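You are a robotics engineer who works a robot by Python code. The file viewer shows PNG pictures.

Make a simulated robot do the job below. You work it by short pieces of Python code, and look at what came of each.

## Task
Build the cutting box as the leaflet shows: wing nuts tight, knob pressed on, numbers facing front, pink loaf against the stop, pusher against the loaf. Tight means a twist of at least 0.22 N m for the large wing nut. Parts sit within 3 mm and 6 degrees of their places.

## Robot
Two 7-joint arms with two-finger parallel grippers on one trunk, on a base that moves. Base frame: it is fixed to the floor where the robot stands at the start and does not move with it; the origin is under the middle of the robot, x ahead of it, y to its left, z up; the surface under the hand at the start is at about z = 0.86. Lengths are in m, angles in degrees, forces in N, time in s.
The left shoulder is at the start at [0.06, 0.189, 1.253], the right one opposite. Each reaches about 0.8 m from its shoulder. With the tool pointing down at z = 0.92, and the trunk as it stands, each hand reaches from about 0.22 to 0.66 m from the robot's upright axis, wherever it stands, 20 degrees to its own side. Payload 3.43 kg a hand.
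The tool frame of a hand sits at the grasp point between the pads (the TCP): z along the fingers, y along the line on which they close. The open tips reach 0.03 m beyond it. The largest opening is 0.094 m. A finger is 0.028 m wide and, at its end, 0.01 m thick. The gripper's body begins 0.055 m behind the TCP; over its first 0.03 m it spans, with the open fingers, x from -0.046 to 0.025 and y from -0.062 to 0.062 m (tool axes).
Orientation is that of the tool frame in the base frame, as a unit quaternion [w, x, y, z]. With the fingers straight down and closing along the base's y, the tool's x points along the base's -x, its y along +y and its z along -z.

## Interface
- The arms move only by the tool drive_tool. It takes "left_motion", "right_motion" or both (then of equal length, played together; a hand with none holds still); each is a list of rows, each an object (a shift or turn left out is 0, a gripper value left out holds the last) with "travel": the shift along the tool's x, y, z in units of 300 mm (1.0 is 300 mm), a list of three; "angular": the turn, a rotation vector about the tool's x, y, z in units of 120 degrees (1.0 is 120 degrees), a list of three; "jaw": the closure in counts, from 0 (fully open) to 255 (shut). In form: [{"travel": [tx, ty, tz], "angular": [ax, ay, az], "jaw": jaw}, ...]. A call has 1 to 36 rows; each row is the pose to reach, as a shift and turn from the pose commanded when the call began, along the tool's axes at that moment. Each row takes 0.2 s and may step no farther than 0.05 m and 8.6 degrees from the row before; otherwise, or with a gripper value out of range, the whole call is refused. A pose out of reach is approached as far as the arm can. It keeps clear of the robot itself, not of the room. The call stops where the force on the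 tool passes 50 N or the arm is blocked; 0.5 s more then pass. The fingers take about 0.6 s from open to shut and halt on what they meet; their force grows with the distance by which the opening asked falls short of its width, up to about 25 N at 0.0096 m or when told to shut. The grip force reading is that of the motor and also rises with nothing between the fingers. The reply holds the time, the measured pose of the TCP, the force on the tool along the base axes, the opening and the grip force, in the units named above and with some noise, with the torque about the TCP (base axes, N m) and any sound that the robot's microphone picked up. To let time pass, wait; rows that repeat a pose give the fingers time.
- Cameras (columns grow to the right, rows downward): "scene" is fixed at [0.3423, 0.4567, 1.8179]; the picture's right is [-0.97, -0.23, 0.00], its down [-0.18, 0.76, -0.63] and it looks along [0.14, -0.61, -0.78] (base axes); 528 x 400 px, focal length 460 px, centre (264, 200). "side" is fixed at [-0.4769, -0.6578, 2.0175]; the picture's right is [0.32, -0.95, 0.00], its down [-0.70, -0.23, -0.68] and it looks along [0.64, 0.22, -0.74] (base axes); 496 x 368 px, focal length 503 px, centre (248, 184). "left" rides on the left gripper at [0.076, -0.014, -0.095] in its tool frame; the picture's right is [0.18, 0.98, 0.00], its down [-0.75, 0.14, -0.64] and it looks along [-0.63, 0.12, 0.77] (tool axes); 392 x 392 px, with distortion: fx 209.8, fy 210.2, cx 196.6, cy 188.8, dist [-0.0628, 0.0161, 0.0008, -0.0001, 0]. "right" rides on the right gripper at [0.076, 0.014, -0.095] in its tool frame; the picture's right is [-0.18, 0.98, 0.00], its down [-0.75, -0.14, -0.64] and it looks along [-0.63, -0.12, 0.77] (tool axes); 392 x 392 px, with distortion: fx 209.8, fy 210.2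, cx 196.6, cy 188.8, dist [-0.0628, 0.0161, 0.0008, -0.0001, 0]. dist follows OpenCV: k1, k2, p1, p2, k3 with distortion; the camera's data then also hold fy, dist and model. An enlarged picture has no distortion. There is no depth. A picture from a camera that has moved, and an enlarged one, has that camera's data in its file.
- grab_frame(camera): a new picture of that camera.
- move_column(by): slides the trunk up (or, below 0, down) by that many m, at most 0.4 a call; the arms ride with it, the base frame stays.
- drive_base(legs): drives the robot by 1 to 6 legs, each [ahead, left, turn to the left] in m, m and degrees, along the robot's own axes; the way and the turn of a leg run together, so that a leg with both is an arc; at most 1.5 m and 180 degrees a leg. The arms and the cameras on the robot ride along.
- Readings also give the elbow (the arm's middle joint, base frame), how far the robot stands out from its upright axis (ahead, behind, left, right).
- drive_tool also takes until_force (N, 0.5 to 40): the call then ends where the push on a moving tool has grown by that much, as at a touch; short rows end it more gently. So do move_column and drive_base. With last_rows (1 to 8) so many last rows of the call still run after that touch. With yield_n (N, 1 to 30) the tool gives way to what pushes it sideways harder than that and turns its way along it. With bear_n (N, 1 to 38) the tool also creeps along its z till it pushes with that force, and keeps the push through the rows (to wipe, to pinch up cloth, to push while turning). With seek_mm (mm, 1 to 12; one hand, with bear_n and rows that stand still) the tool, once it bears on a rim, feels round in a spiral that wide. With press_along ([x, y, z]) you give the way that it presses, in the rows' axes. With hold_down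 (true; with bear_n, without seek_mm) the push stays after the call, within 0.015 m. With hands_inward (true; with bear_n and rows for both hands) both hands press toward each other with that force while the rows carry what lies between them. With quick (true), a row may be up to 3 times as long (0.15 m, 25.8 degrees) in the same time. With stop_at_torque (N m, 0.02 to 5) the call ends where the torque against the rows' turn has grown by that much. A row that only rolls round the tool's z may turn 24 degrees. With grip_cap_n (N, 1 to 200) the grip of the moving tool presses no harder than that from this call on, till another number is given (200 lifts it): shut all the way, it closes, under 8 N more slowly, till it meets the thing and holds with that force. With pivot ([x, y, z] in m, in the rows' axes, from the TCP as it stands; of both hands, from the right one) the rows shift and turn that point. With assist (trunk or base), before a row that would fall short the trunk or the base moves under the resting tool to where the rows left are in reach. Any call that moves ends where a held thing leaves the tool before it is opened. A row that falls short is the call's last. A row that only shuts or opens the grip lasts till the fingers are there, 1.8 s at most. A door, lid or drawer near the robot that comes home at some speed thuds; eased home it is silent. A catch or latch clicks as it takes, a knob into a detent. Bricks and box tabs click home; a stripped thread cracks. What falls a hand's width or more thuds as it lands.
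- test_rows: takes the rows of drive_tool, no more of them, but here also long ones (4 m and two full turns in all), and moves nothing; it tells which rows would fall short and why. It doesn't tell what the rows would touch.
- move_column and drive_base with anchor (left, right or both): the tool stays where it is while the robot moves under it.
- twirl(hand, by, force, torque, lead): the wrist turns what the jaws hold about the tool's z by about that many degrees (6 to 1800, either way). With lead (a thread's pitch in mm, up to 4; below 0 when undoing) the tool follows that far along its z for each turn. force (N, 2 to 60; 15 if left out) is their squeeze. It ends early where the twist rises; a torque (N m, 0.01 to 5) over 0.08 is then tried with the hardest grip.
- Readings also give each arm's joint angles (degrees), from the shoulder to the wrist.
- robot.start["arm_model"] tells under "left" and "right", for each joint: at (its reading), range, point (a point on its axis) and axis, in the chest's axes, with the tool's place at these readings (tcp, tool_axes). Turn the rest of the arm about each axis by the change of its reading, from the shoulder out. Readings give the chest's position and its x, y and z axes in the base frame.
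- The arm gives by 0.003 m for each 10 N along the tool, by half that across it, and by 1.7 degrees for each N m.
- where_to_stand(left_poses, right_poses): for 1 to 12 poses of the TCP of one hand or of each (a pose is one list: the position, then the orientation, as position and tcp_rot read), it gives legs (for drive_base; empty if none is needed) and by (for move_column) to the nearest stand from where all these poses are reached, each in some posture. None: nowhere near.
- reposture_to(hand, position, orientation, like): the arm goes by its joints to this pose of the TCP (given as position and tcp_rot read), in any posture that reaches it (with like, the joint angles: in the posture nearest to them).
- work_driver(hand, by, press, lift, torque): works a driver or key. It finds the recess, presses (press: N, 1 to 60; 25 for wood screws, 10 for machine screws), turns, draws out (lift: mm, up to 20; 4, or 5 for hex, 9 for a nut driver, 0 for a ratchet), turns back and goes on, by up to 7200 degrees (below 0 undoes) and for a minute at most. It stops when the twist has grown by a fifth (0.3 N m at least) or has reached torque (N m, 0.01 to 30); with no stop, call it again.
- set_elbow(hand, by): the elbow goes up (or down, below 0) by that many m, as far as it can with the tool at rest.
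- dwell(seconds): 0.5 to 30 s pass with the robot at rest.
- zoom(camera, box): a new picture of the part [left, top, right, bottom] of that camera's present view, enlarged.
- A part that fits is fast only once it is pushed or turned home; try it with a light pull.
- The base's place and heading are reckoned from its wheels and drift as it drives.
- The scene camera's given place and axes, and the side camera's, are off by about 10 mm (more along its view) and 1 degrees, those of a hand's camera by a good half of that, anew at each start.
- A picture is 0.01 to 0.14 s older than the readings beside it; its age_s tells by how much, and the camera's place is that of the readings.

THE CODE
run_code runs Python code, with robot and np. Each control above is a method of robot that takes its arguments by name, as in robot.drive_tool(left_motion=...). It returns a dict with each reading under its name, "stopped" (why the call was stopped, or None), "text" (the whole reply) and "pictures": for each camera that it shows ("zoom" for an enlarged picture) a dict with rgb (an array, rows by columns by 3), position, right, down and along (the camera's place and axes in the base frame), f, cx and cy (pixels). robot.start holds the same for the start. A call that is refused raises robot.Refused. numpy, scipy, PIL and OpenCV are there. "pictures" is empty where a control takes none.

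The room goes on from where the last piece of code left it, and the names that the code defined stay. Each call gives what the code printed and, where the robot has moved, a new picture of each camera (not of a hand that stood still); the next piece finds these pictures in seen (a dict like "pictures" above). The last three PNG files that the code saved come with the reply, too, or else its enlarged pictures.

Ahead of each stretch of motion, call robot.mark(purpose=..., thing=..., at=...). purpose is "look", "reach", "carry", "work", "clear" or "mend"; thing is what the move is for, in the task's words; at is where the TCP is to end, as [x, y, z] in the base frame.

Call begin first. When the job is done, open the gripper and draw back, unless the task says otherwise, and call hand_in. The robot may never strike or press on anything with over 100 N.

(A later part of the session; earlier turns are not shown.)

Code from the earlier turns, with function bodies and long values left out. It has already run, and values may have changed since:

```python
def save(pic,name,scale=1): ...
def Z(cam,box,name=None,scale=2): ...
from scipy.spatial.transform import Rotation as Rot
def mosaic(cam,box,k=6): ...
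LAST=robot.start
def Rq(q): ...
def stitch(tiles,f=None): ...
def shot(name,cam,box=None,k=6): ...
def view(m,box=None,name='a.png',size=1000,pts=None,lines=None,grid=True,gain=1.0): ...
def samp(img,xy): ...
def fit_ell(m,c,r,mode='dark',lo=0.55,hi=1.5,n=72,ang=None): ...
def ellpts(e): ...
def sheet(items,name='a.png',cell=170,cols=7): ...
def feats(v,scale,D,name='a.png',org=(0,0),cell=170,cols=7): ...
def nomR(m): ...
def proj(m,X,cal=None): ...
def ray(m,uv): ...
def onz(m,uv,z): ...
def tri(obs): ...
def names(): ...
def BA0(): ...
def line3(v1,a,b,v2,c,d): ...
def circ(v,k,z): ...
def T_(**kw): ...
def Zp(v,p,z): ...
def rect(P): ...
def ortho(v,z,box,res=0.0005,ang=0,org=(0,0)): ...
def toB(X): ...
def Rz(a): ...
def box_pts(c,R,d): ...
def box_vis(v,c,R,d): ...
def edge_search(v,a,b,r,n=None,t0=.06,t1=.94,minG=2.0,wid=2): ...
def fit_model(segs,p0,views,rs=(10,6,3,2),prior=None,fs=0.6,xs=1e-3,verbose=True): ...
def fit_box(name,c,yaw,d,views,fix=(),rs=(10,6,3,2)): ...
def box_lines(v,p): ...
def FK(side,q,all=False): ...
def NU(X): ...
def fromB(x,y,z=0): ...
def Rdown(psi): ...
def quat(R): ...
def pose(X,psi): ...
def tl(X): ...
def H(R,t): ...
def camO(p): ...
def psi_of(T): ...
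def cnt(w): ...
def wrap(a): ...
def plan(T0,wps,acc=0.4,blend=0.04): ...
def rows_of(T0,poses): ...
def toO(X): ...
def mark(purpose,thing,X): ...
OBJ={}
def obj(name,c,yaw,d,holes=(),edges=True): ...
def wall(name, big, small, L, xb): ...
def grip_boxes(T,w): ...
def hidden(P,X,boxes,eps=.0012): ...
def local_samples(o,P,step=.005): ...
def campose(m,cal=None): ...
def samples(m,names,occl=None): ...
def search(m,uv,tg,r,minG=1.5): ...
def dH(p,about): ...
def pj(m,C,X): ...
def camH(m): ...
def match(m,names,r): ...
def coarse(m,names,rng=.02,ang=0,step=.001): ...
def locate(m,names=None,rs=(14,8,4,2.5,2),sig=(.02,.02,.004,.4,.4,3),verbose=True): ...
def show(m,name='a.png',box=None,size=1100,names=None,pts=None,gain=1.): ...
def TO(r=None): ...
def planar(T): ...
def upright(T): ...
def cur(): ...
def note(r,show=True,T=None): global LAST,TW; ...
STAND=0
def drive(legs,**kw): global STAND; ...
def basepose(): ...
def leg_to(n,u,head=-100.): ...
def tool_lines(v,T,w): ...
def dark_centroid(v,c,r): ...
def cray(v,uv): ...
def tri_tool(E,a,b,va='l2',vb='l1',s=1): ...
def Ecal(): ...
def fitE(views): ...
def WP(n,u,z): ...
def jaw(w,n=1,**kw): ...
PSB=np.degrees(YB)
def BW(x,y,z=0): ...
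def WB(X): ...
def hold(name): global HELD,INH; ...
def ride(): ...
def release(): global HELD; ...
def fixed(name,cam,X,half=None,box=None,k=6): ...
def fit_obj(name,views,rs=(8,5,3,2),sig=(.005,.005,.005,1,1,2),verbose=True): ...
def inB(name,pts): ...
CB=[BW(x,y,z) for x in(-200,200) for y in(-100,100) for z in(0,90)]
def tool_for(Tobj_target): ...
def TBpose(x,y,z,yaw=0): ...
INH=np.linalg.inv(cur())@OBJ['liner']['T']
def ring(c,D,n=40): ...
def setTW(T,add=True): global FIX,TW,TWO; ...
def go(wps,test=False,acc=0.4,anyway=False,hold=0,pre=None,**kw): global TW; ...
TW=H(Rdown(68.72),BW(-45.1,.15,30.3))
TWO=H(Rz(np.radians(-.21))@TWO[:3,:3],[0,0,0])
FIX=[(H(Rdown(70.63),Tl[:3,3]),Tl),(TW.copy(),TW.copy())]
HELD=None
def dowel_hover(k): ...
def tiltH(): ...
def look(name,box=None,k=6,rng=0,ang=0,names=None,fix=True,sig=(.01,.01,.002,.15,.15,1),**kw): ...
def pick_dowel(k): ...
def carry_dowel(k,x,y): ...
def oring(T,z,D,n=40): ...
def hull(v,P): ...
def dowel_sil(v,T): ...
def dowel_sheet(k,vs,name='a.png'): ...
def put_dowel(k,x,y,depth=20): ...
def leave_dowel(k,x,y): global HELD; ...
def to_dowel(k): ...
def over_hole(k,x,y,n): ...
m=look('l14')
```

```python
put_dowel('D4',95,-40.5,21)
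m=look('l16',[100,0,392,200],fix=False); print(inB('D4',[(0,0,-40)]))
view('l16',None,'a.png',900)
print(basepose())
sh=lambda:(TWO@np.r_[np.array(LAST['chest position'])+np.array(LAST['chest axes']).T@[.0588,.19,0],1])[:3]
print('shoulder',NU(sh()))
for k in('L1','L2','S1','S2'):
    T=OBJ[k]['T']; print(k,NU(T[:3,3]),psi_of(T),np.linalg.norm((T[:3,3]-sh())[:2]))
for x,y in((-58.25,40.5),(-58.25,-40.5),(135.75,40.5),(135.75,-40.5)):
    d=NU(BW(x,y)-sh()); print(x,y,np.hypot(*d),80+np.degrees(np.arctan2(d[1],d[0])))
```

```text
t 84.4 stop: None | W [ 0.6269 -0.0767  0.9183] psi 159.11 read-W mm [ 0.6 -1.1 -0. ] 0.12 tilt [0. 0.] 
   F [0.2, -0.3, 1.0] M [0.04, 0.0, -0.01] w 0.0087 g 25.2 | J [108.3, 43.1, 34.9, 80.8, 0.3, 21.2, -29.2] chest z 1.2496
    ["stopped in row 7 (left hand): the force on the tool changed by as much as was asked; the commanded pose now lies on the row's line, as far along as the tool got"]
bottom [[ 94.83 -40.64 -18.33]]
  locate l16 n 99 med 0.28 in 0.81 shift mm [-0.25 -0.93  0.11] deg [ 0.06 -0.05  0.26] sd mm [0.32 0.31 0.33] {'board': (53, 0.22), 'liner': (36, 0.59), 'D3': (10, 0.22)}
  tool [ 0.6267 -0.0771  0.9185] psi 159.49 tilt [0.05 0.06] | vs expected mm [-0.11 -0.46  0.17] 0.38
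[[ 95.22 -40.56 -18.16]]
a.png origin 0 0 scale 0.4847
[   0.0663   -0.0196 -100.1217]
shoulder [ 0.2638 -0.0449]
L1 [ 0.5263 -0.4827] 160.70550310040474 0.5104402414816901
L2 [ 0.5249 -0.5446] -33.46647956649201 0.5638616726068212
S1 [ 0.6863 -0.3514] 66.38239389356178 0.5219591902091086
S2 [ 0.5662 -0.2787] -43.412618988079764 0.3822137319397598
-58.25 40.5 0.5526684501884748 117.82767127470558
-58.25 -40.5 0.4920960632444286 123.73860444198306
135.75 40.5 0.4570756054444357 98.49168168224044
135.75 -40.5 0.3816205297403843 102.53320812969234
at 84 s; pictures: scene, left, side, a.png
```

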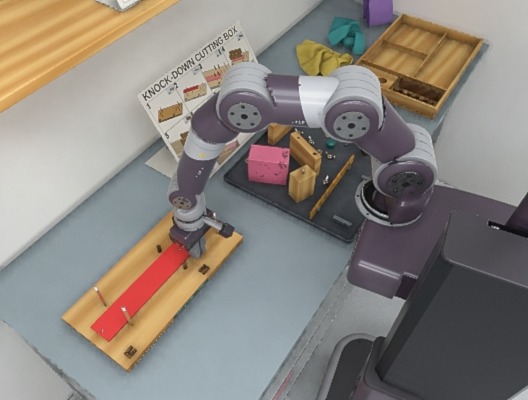

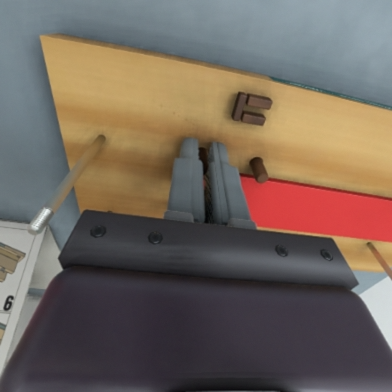

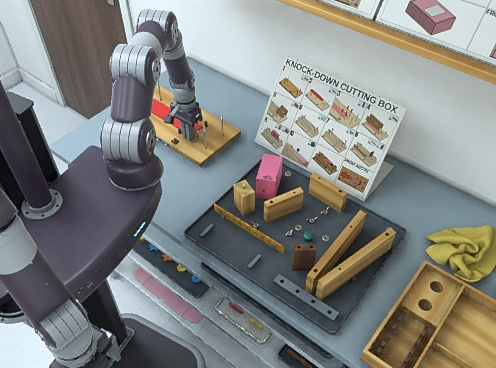

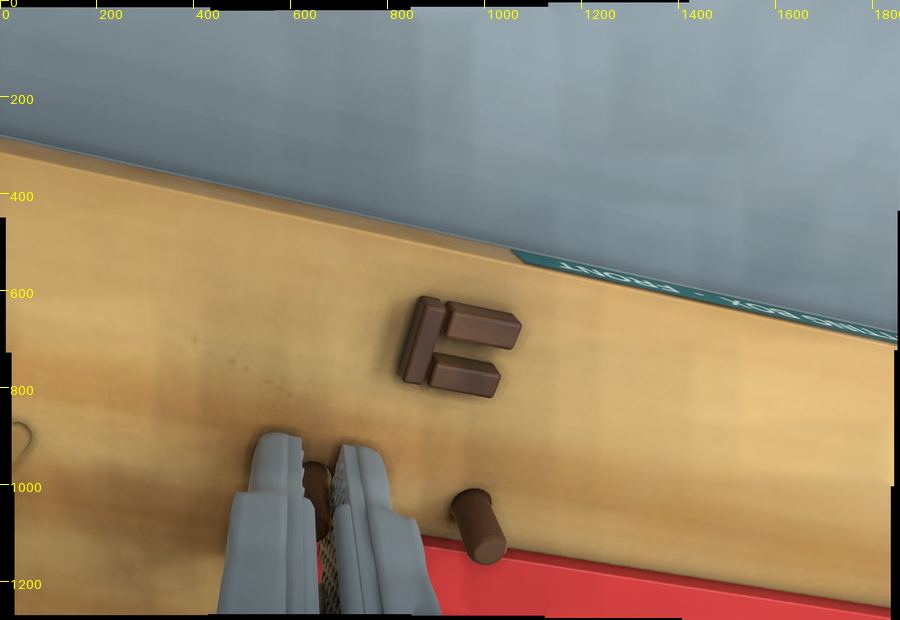

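```python
OBJ['rack']['holes']+=[(.072,0,.011)]
leave_dowel('D4',95,-40.5)
def column(by):
    global TW,FIX
    z0=LAST['chest position'][2]; r=robot.move_column(by=by); T=cur(); T[2,3]+=r['chest position'][2]-z0; return note(r,T=T)
p0=cur()[:3,3]
mark('clear','dowel',p0+[0,0,.05])
jaw(.022); column(.05)
c=OBJ['L1']['T'][:3,3]; ps=psi_of(OBJ['L1']['T']); h=c+[0,0,.030+.030]; p0=cur()[:3,3]
mark('reach','long wall',c+[0,0,-.005])
go([dict(p=np.r_[p0[:2],1.025],b=.04,w=.036),dict(p=WP(.55,-.12,1.035),b=.15),dict(p=np.r_[h[:2],1.03],psi=ps,b=.025),dict(p=h,psi=ps)])
m=look('l17'); show('l17','a.png',size=1200)
fixed('sc17','scene',CB,4); show('sc17','b.png')
```

```text
t 84.9 stop: None | W [ 0.6269 -0.0767  0.9183] psi 159.11 read-W mm [ 0.6 -1.2 -0. ] -0.47 tilt [-0.13 -0.09] 
   F [-1.0, -0.2, 1.0] M [-0.05, -0.02, 0.0] w 0.0214 g 0.0 | J [108.3, 43.1, 34.9, 80.8, 0.3, 21.3, -29.6] chest z 1.2496
t 86.2 stop: None | W [ 0.6269 -0.0767  0.9672] psi 159.11 read-W mm [ 1.7 -1.8  2.1] -0.47 tilt [-0.13 -0.09] 
   F [-0.6, 0.2, -0.1] M [-0.01, -0.01, 0.01] w 0.0214 g 0.1 | J [108.3, 43.1, 34.7, 80.9, 0.3, 21.3, -29.6] chest z 1.2985
t 90.8 stop: None | W [ 0.3294 -0.6335  0.9979] psi 160.71 read-W mm [ 0.4 -2.  -0.8] -0.31 tilt [ 0.23 -0.04] 
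   F [-0.1, 0.0, -0.5] M [-0.02, 0.0, 0.0] w 0.0356 g 0.0 | J [21.3, 58.8, 19.7, 58.5, -0.2, 42.9, 59.4] chest z 1.2995
  locate l17 n 569 med 0.26 in 0.85 shift mm [-0.7  -1.9   0.18] deg [ 0.02 -0.02  0.21] sd mm [0.06 0.07 0.05] {'L1': (142, 0.25), 'L2': (140, 0.02), 'S1': (6, 0.62), 'S2': (96, 0.27), 'stop': (96, 0.75), 'loaf': (19, 0.77), 'W1': (5, 1.25), 'W2': (20, 0.5), 'W4': (1, 0.0), 'ruler': (44, 0.5)}
  tool [ 0.3288 -0.6351  0.9982] psi 160.61 tilt [ 0.25 -0.02] | vs expected mm [-0.62 -1.57  0.21] -0.10
a.png origin 0 0 scale 0.481
b.png origin 0 0 scale 0.8943
at 91 s; pictures: scene, right, left, side, a.png, b.png
```

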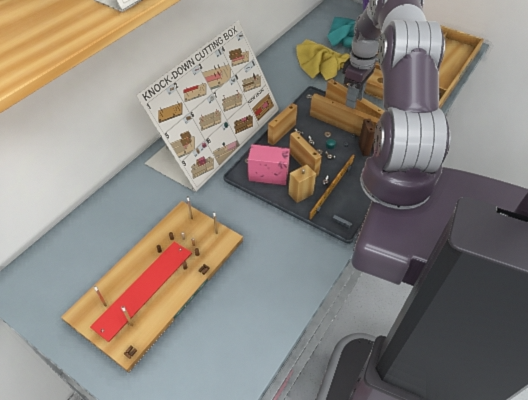

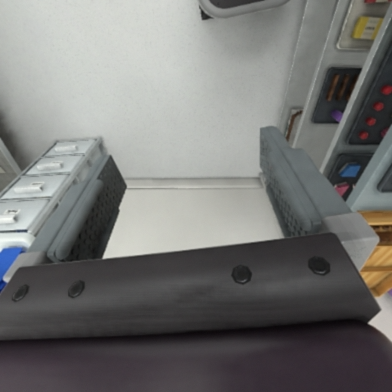

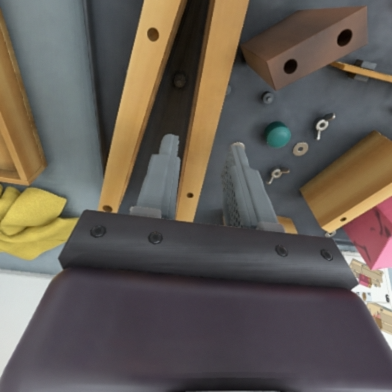

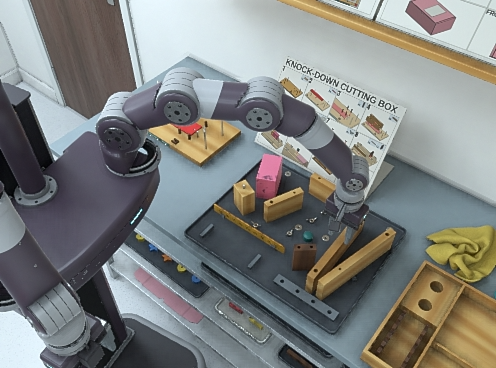

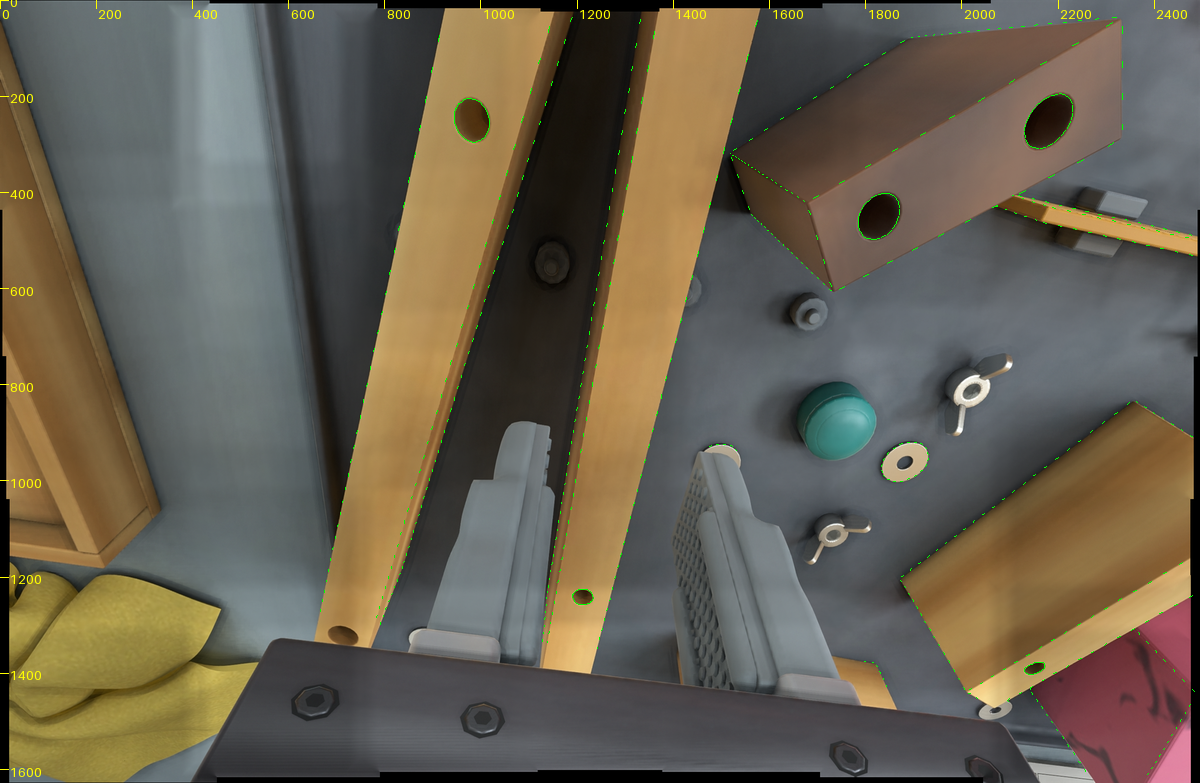

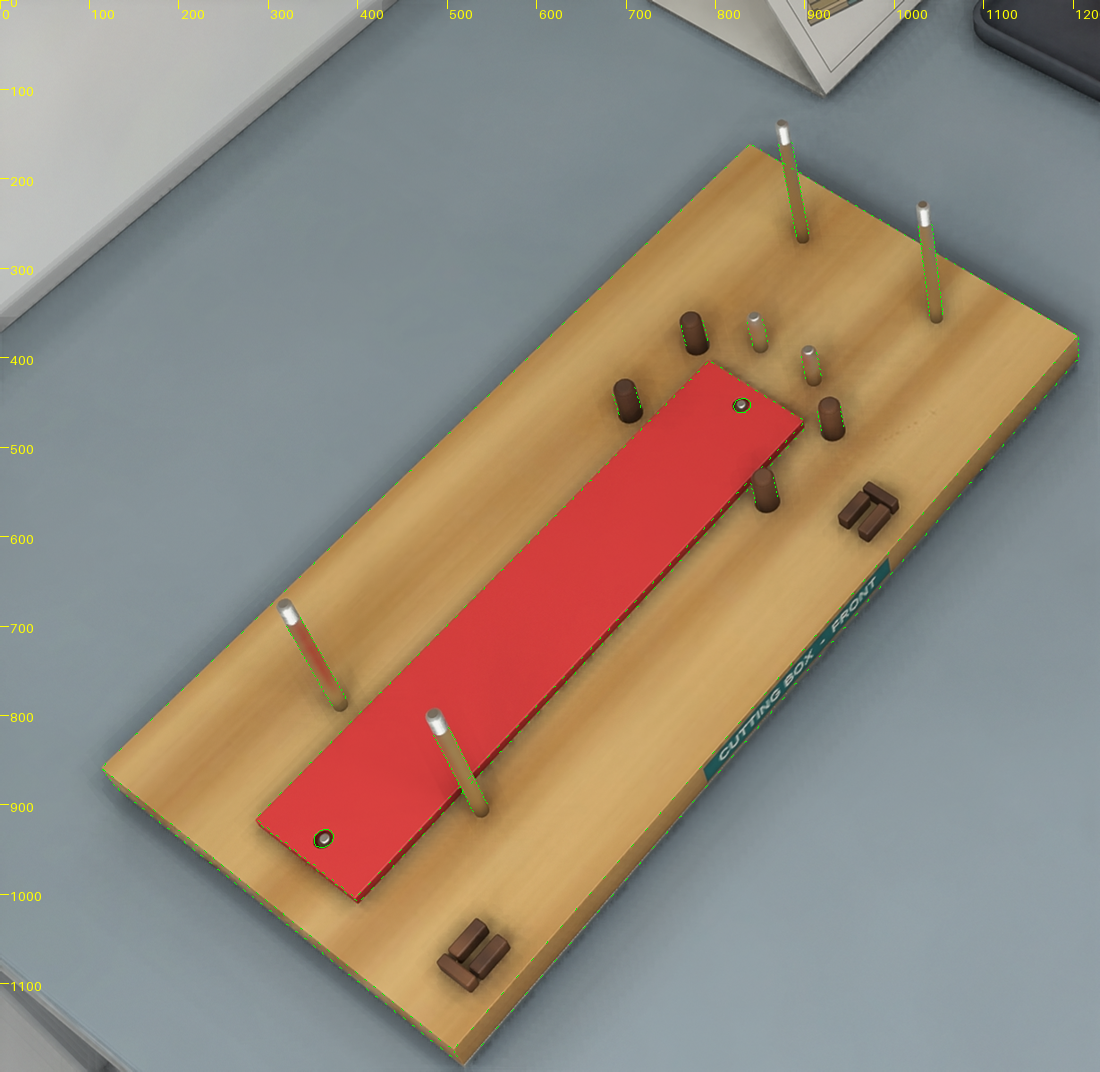

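```python
def pick_top(k,depth,ps,w,thing,off=np.zeros(3)):
    c=OBJ[k]['T'][:3,3]+off; g=c+[0,0,.03-depth]; mark('reach',thing,g)
    go([dict(p=np.r_[g[:2],c[2]+.04],psi=ps,b=.008,w=w,v=.5),dict(p=g,psi=ps,v=.5,w=w)]); jaw(0); hold(k)
pick_top('L1',.035,psi_of(OBJ['L1']['T']),.034,'long wall')
def wall_path(x,y,ps,psm):
    p0=cur()[:3,3]; t=BW(x,y,87+8+70)
    return [dict(p=np.r_[p0[:2],1.062],b=.02,v=.6),dict(p=WP(.56,-.10,1.065),psi=psm,b=.15,v=.85),dict(p=t+[0,0,.012],psi=ps,b=.01,v=.85),dict(p=t,psi=ps,v=.4)]
go(wall_path(-58.25,40.5,PSB,205),test=True)
```

```text
t 92.0 stop: None | W [ 0.3294 -0.6335  0.9329] psi 160.71 read-W mm [0.5 1.7 0.4] -0.31 tilt [0.13 0.1 ] 
   F [-0.3, 0.1, -0.1] M [-0.01, -0.03, -0.01] w 0.0342 g 0.1 | J [21.4, 69.1, 19.2, 52.1, -0.3, 39.6, 59.4] chest z 1.2995
t 92.7 stop: None | W [ 0.3294 -0.6335  0.9329] psi 160.71 read-W mm [-0.7  1.8  1.2] -0.31 tilt [0.15 0.21] 
   F [-0.5, 0.1, -0.3] M [0.04, -0.01, 0.02] w 0.0243 g 25.0 | J [21.4, 69.1, 19.2, 52.1, -0.3, 39.8, 59.4] chest z 1.2995
in hand [ 0.  0. -5.]
27 rows: left hand would fall short: row 26, 27 (row 26: joint 6 at its end (1 is at the shoulder); short by 0.008 m and 1.0 degrees; the last pose is in reach with the trunk moved by 0.05 m; with assist the robot looks for a place from which the rows are in reach)
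at 93 s; pictures: scene, left, side
```

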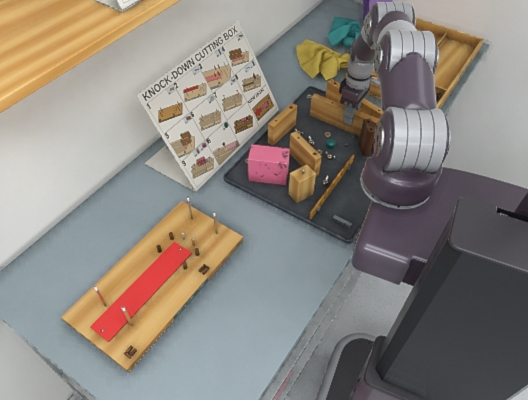

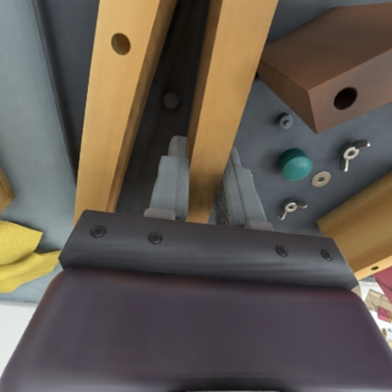

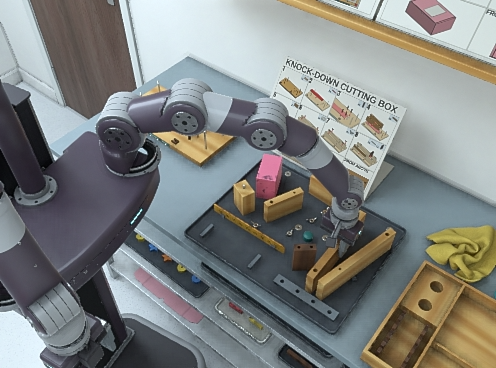

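```python
def drive(legs,**kw):
    global STAND,FIX
    STAND+=1; r=note(robot.drive_base(legs=[[float(x) for x in l] for l in legs],**kw)); FIX=[]; ride(); print('   base n,u,heading',basepose()); return r
def shift_to(u,n=.066): return drive([leg_to(n,u)])
mark('carry','long wall',BW(-58.25,40.5,70))
p0=cur()[:3,3]
go([dict(p=np.r_[p0[:2],1.062],v=.6)])
shift_to(.03)
t=BW(-58.25,40.5,87+10+70)
go([dict(p=WP(.56,-.10,1.065),psi=200,b=.15,v=.85),dict(p=t+[0,0,.012],psi=PSB,b=.01,v=.85),dict(p=t,psi=PSB,v=.4)])
m=look('l18',rng=.01,names=['board','liner','D1','D2','D3','D4']); show('l18','a.png',size=1100)
CW=[BW(x,y,z) for x in(-200,110) for y in(-50,60) for z in(0,180)]
fixed('sc18','scene',CW,4); fixed('sd18','side',CW,4)
fit_obj('L1',['sc18','sd18']); print(inB('L1',[(-66.75,0,-75),(-66.75,0,0),(108.25,0,-75),(108.25,0,0)]))
show('sc18','b.png'); show('sd18','c.png')
```

```text
t 94.4 stop: None | W [ 0.3294 -0.6335  1.062 ] psi 160.71 read-W mm [0.2 2.2 1.1] -0.31 tilt [0.15 0.21] 
   F [-0.3, 0.0, -1.7] M [-0.03, -0.02, 0.0] w 0.0243 g 25.3 | J [21.6, 50.3, 18.8, 62.8, -0.2, 48.2, 59.2] chest z 1.2995
t 95.9 stop: None | W [ 0.3473 -0.5842  1.0645] psi 160.40 read-W mm [0. 0. 0.] 0.00 tilt [0.13 0.1 ] 
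   F [-0.1, 0.4, -1.6] M [0.02, 0.04, 0.0] w 0.0243 g 25.3 | J [21.5, 50.5, 18.7, 62.6, -0.2, 48.3, 59.3] chest z 1.2987
   base n,u,heading [   0.0654    0.0296 -100.4244]
t 101.2 stop: None | W [0.7587 0.0368 1.0487] psi -110.90 read-W mm [-1.1 -0.7  3.2] -0.31 tilt [ 0.07 -0.09] 
   F [1.1, -0.8, -2.6] M [0.0, 0.01, -0.04] w 0.0243 g 25.0 | J [113.7, 55.8, 16.8, 57.1, 0.0, 50.1, 55.3] chest z 1.3001
  coarse 3.62 [-0.001 -0.     0.   ]
  locate l18 n 95 med 0.27 in 0.77 shift mm [ 0.59 -0.45  0.64] deg [0.17 0.06 0.22] sd mm [0.65 0.5  0.31] {'board': (65, 0.2), 'liner': (20, 1.74), 'D3': (10, 0.53)}
  tool [0.7578 0.0367 1.0495] psi -110.99 tilt [0.01 0.07] | vs expected mm [-0.83 -0.1   0.87] -0.09
a.png origin 0 0 scale 0.4409
  fit L1 shift mm [-0.69 -0.03 -0.11] deg [-0.52 -1.09  0.03] sd [0.08 0.06 0.11] [('sc18', 222, 0.26), ('sd18', 193, 0.26)]
[[-124.28   40.74   97.74]
 [-124.32   39.19  172.73]
 [  50.71   40.57   97.83]
 [  50.68   39.02  172.81]]
b.png origin 0 0 scale 1.0157
c.png origin 0 0 scale 1.7713
at 101 s; pictures: scene, right, left, side, a.png, b.png, c.png
```

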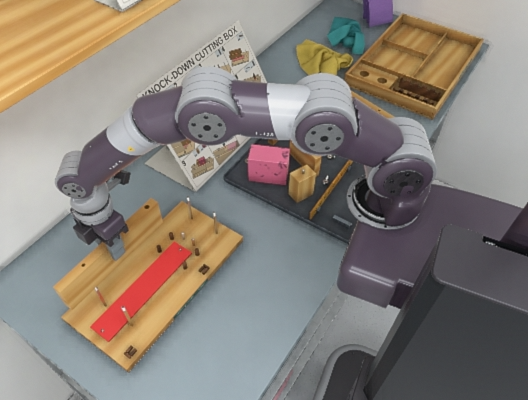

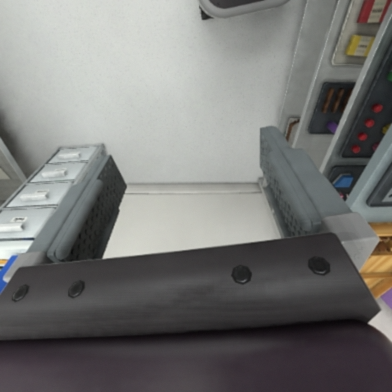

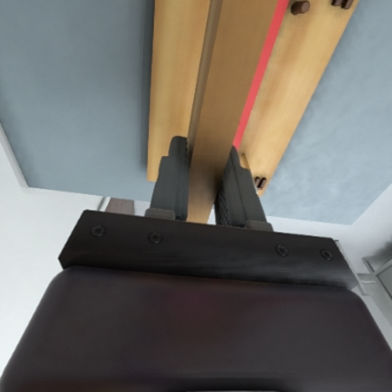

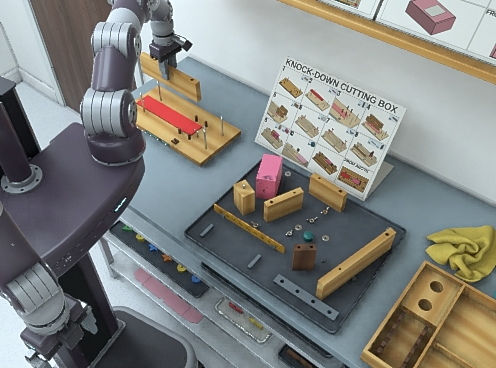

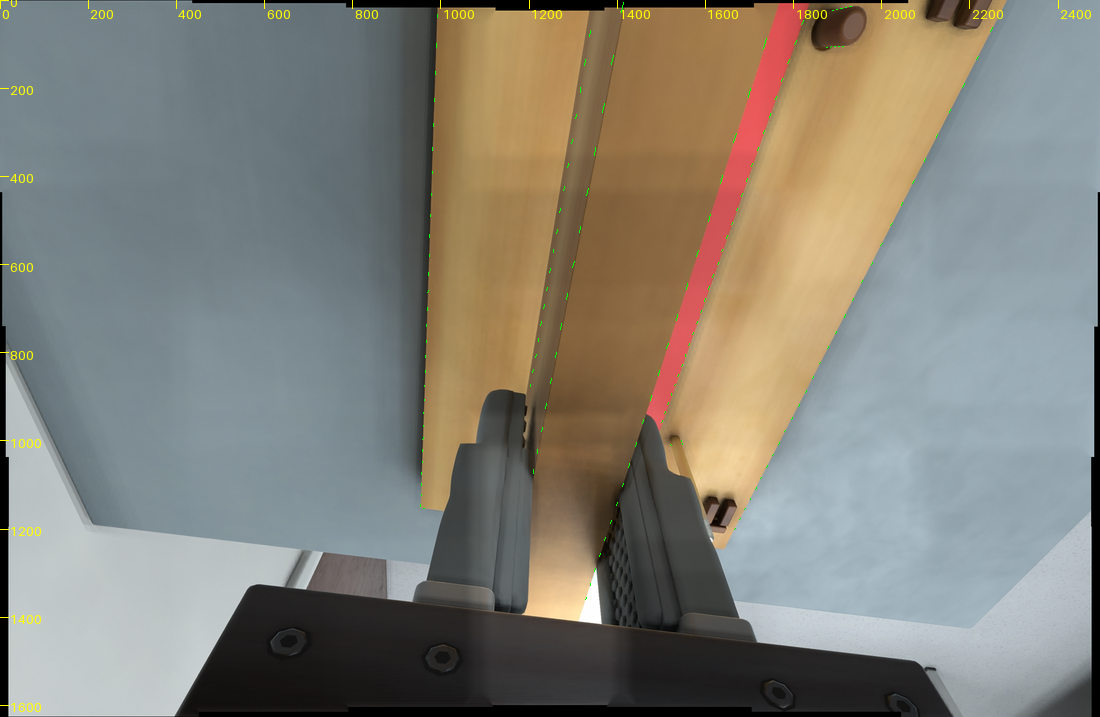

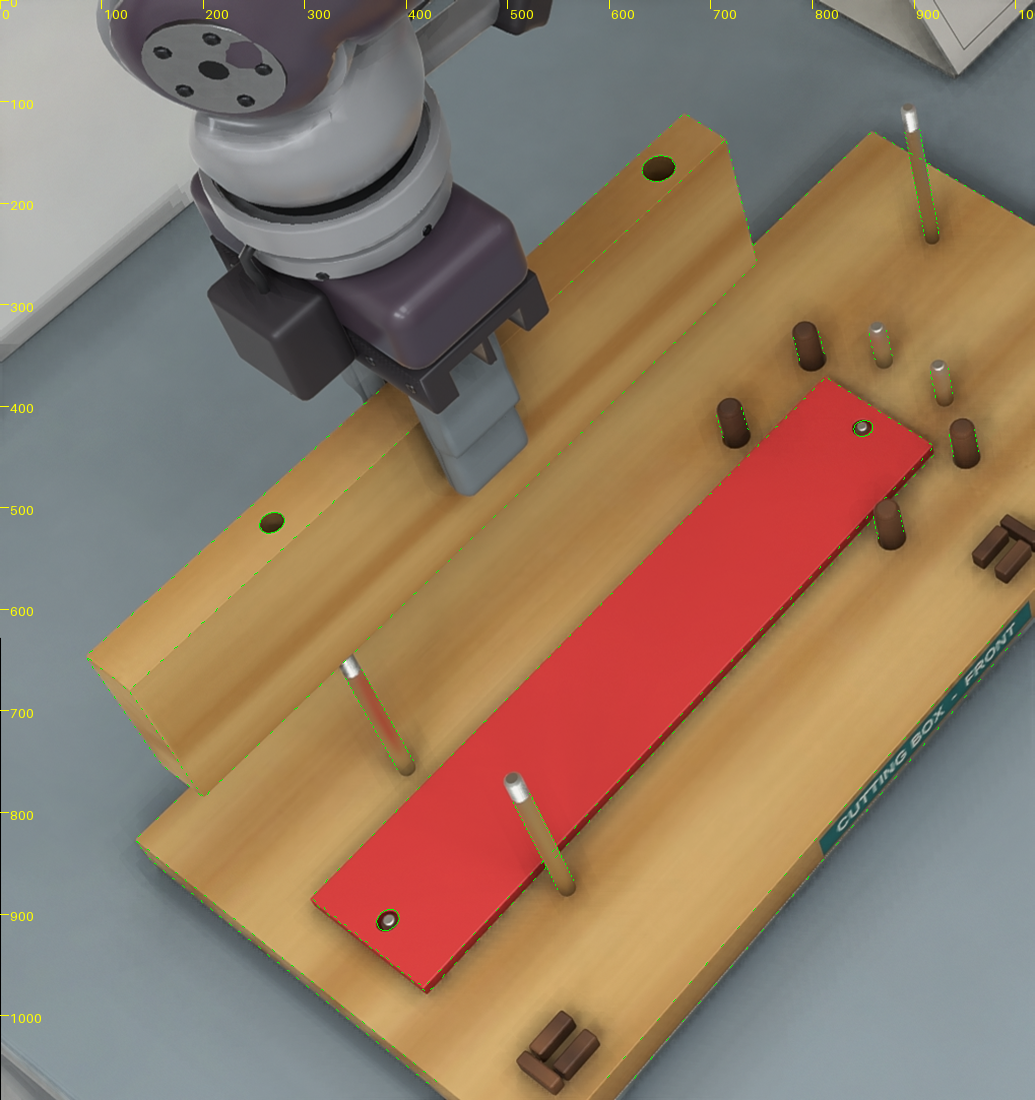

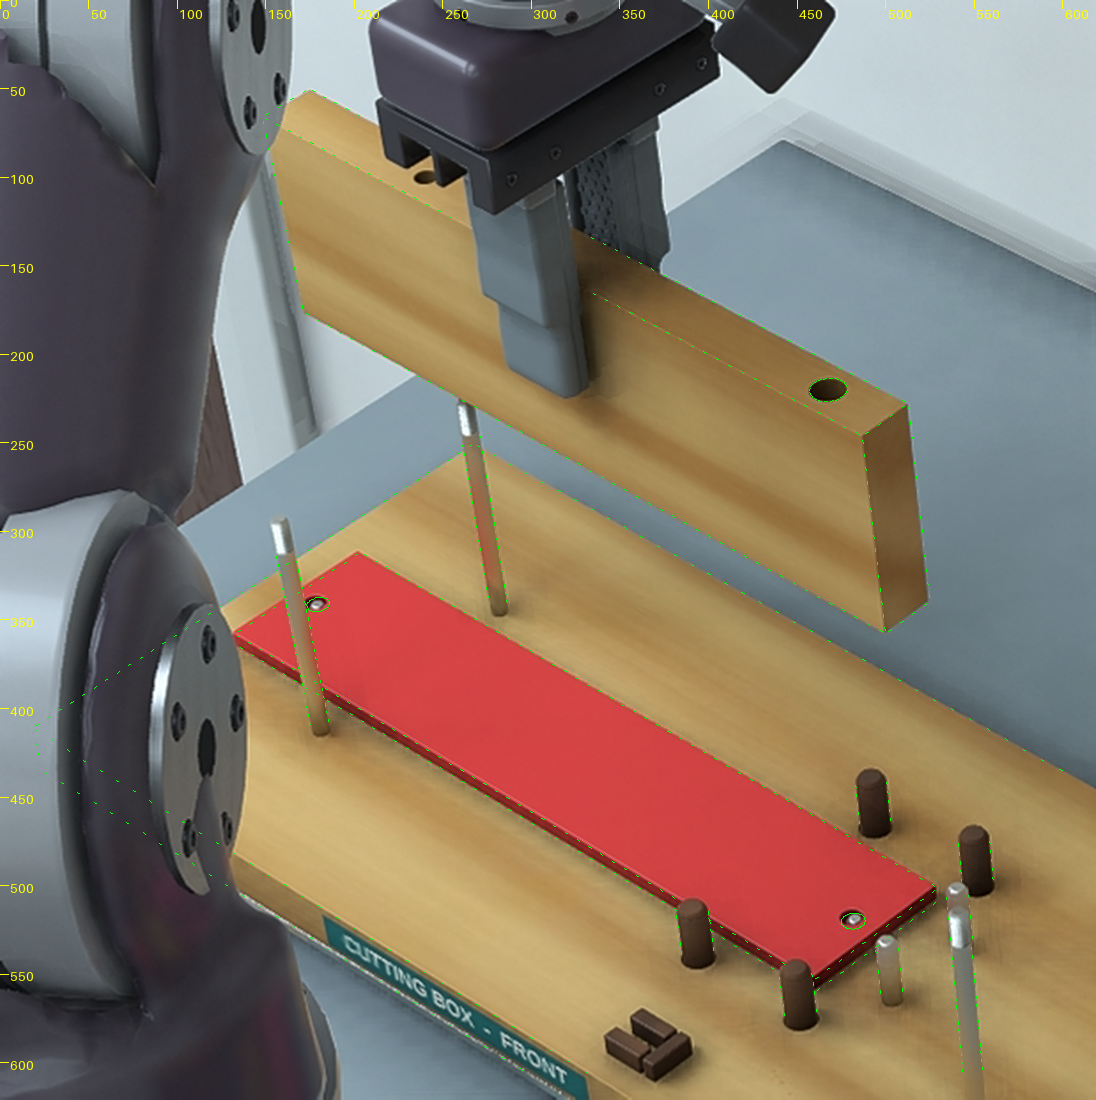

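```python
def go(wps,test=False,acc=0.4,anyway=False,hold=0,pre=None,**kw):
    global TW
    T0=cur(); P=plan(T0,wps,acc); P+=[P[-1]]*hold
    if pre: P=[(T0,w) for w in pre]+P
    rows=rows_of(T0,P)
    if len(rows)>36: raise Exception('too many rows %d'%len(rows))
    t=robot.test_rows(left_motion=rows)
    if test: print(len(rows),'rows:',t['text']); return t
    if not t['text'].startswith('every row') and not anyway: raise Exception('NOT RUN '+t['text'])
    r=robot.drive_tool(left_motion=rows,**kw); T=P[-1][0].copy()
    if r['stopped'] or 'bear_n' in kw:
        Tr=TWO@TO(r); Q=[T0]+[p[0] for p in P]; best=None
        for a,b in zip(Q[:-1],Q[1:]):
            rv=Rot.from_matrix(a[:3,:3].T@b[:3,:3]).as_rotvec()
            for s in np.linspace(0,1,41):
                M=H(a[:3,:3]@Rot.from_rotvec(rv*s).as_matrix(),a[:3,3]+s*(b[:3,3]-a[:3,3])); e=np.linalg.norm((M[:3,3]-Tr[:3,3])*[.3,.3,1])+abs(wrap(psi_of(M)-psi_of(Tr)))*.0005
                if best is None or e<best[0]: best=(e,M)
        T=best[1]
        if 'bear_n' in kw: T[2,3]=Tr[2,3]
        if 'seek_mm' in kw or 'yield_n' in kw: T[:3,3]=Tr[:3,3]
    st=r['stopped']; r['stopped']=None; note(r,T=T); r['stopped']=st; ride(); return r
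def regrip():
    global INH
    INH=np.linalg.inv(cur())@OBJ[HELD]['T']
def full_for(Tt,share=1.):
    """tool place, psi, tilt that put the held part on Tt, lean included"""
    T=Tt@np.linalg.inv(INH); ps=psi_of(T); tl=Rot.from_matrix(T[:3,:3]@Rdown(ps).T).as_rotvec(); return T[:3,3],ps,tl
fit_obj('L1',['sc18','sd18','l18'],rs=(3,2)); print(inB('L1',[(-66.75,0,-75),(-66.75,0,0),(108.25,0,-75),(108.25,0,0)]))
regrip(); p,ps,tl=full_for(TBpose(-58.25,40.5,75)); print(WB(p),ps,np.degrees(tl))
go([dict(p=p+[0,0,.091],psi=ps,tilt=tl,b=.002,v=.1),dict(p=p+[0,0,-.003],psi=ps,tilt=tl,v=.11)],until_force=6); print(inB('L1',[(-66.75,0,-75),(108.25,0,-75)]))
```

```text
fit L1 shift mm [-0.02  0.01  0.01] deg [-0.02 -0.05 -0.  ] sd [0.05 0.04 0.07] [('sc18', 222, 0.26), ('sd18', 193, 0.25), ('l18', 28, 0.17)]
[[-124.29   40.78   97.76]
 [-124.32   39.17  172.74]
 [  50.71   40.61   97.83]
 [  50.68   38.99  172.82]]
[-58.5352  41.0526  70.085 ] -110.9327827052891 [0.4636 1.1438 0.0003]
t 105.8 stop: None | W [0.7593 0.0369 0.9487] psi -110.93 read-W mm [1.4 0.7 1.9] 0.04 tilt [-0.72  0.62] 
   F [0.6, 0.1, 2.3] M [0.13, -0.07, 0.04] w 0.0243 g 25.4 | J [113.5, 71.8, 15.4, 46.8, -0.9, 46.5, 56.6] chest z 1.2993
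[[-125.    40.5   -3. ]
 [  50.    40.5   -3. ]]
at 106 s; pictures: scene, left, side
```

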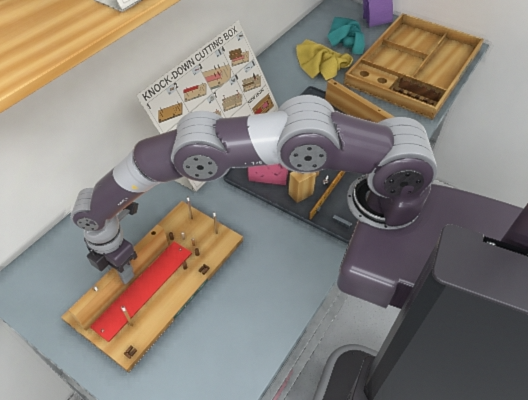

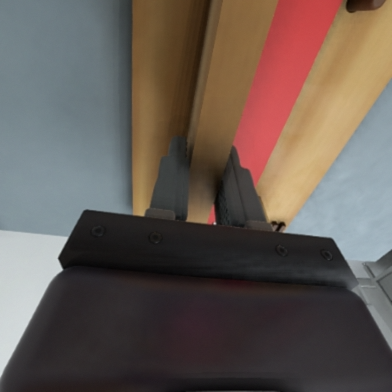

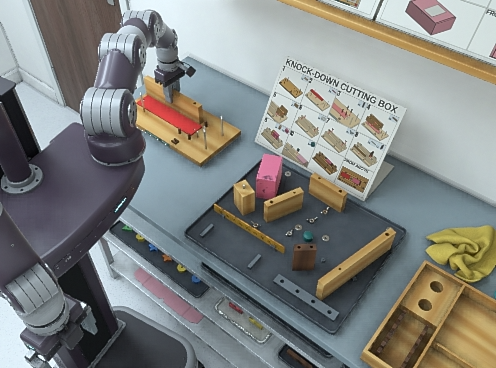

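```python
OBJ['L1']['T']=TBpose(-58.25,40.5,75)
fixed('sc19','scene',CW,4); fixed('sd19','side',CW,4)
fit_obj('L1',['sc19','sd19']); print(inB('L1',[(-66.75,0,-75),(-66.75,0,0),(108.25,0,-75),(108.25,0,0)])); show('sc19','a.png')
s=sh(); print(NU(s),basepose())
for a in(125,126,127,128,129):
    an=np.radians(basepose()[2]+a); print(a,end=' '); go([dict(p=np.r_[s[:2]+.51*np.array([np.cos(an),np.sin(an)]),1.05],psi=PSB)],test=True)
for R in(.535,.54,.545,.55):
    an=np.radians(basepose()[2]+110); print(R,end=' '); go([dict(p=np.r_[s[:2]+R*np.array([np.cos(an),np.sin(an)]),1.055],psi=PSB)],test=True)
```

```text
fit L1 shift mm [ 1.28  0.14 -0.04] deg [0.13 0.47 0.22] sd [0.09 0.06 0.13] [('sc19', 192, 0.5), ('sd19', 145, 0.25)]
[[-125.52   40.76   -0.09]
 [-125.58   41.39   74.91]
 [  49.48   41.44    0.05]
 [  49.42   42.07   75.04]]
a.png origin 0 0 scale 1.0157
[0.2626 0.0064] [   0.0651    0.031  -100.512 ]
125 6 rows: every row is in reach
126 6 rows: every row is in reach
127 6 rows: every row is in reach
128 6 rows: every row is in reach
129 7 rows: every row is in reach
0.535 5 rows: every row is in reach
0.54 5 rows: every row is in reach
0.545 5 rows: every row is in reach
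0.55 5 rows: every row is in reach
at 106 s; pictures: scene, side, a.png
```

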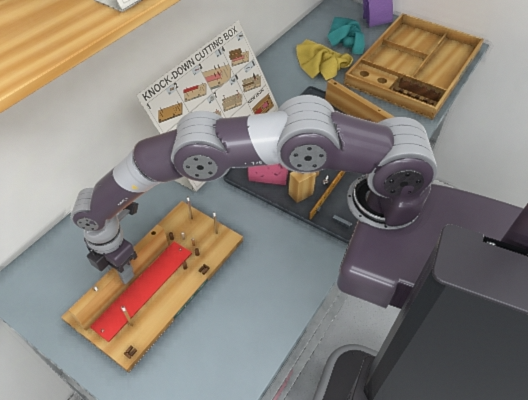

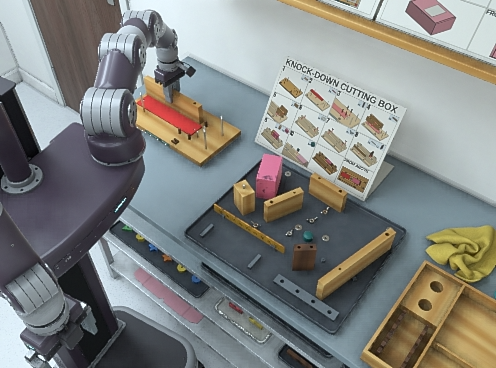

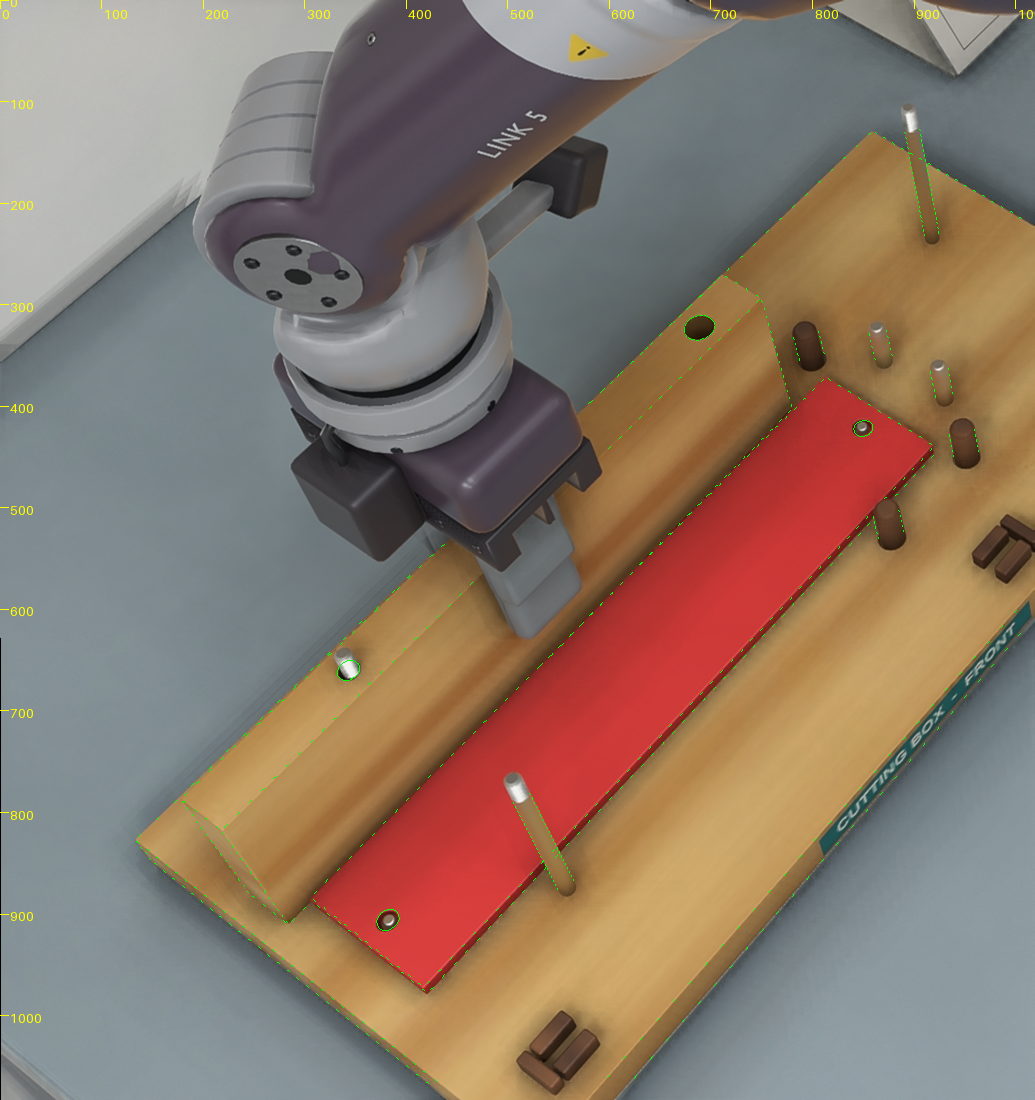

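```python
def leave(k,T=None):
    global HELD
    HELD=None; OBJ[k]['skip']=False
    if T is not None: OBJ[k]['T']=T
leave('L1',TBpose(-58.7,41.1,75,.15)); OBJ['D1']['cyl']=[]
p0=cur()[:3,3]; mark('clear','long wall',np.r_[p0[:2],1.03])
go([dict(p=np.r_[p0[:2],1.03],w=.036,v=.8)],pre=[.036,.036])
c=OBJ['L2']['T'][:3,3]; ps=psi_of(OBJ['L2']['T'])+180; h=c+[0,0,.055]
mark('reach','long wall',c+[0,0,-.018])
shift_to(-.05)
go([dict(p=WP(.55,-.12,1.035),psi=195,b=.15),dict(p=np.r_[h[:2],1.03],psi=ps,b=.025),dict(p=h,psi=ps)])
m=look('l20',rng=.01); show('l20','a.png',size=1200); print(NU(sh()))
fixed('sc20','scene',CW,4); fixed('sd20','side',CW,4); fit_obj('L1',['sc20','sd20']); print(inB('L1',[(-66.75,0,-75),(-66.75,0,0),(108.25,0,-75),(108.25,0,0)]))
```

```text
t 108.7 stop: None | W [0.7593 0.0369 1.03  ] psi -110.93 read-W mm [ 0. -0. -1.] 0.05 tilt [-0.13  0.19] 
   F [1.0, -0.1, 0.3] M [-0.01, -0.01, -0.01] w 0.036 g 0.0 | J [113.6, 58.6, 16.8, 55.2, -0.3, 49.2, 56.0] chest z 1.298
t 110.3 stop: None | W [ 0.7324 -0.0414  1.0308] psi -110.89 read-W mm [0. 0. 0.] 0.00 tilt [-0.1   0.35] 
   F [-0.1, 0.2, -0.6] M [-0.01, -0.03, -0.01] w 0.036 g 0.0 | J [113.6, 58.7, 16.8, 55.2, -0.3, 49.3, 56.0] chest z 1.2989
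   base n,u,heading [   0.064    -0.0496 -100.212 ]
t 115.5 stop: None | W [ 0.3069 -0.6913  0.9929] psi 146.53 read-W mm [-1.5  0.8 -3.4] 0.20 tilt [0.17 0.19] 
   F [0.2, 0.0, -0.7] M [-0.01, 0.02, -0.05] w 0.036 g 0.0 | J [19.6, 66.6, 15.6, 49.0, -0.2, 48.9, 47.5] chest z 1.2988
  coarse 2.45 [ 0.001 -0.001  0.   ]
  locate l20 n 340 med 0.48 in 0.76 shift mm [ 0.77 -0.36 -2.83] deg [-0.01 -0.06  0.31] sd mm [0.06 0.1  0.1 ] {'L2': (125, 0.22), 'S1': (100, 0.88), 'S2': (13, 0.49), 'stop': (62, 0.88), 'W1': (20, 0.64), 'W2': (20, 0.5)}
  tool [ 0.309  -0.6923  0.9902] psi 147.04 tilt [0.23 0.18] | vs expected mm [ 2.02 -0.96 -2.75] 0.51
a.png origin 0 0 scale 0.481
[ 0.2628 -0.0801]
  fit L1 shift mm [ 0.07  0.18 -0.27] deg [-0.05 -0.08  0.19] sd [0.08 0.08 0.13] [('sc20', 212, 0.27), ('sd20', 127, 0.24)]
[[-125.61   40.83   -0.3 ]
 [-125.64   40.71   74.7 ]
 [  49.39   41.87   -0.23]
 [  49.36   41.75   74.77]]
at 116 s; pictures: scene, right, left, side, a.png
```

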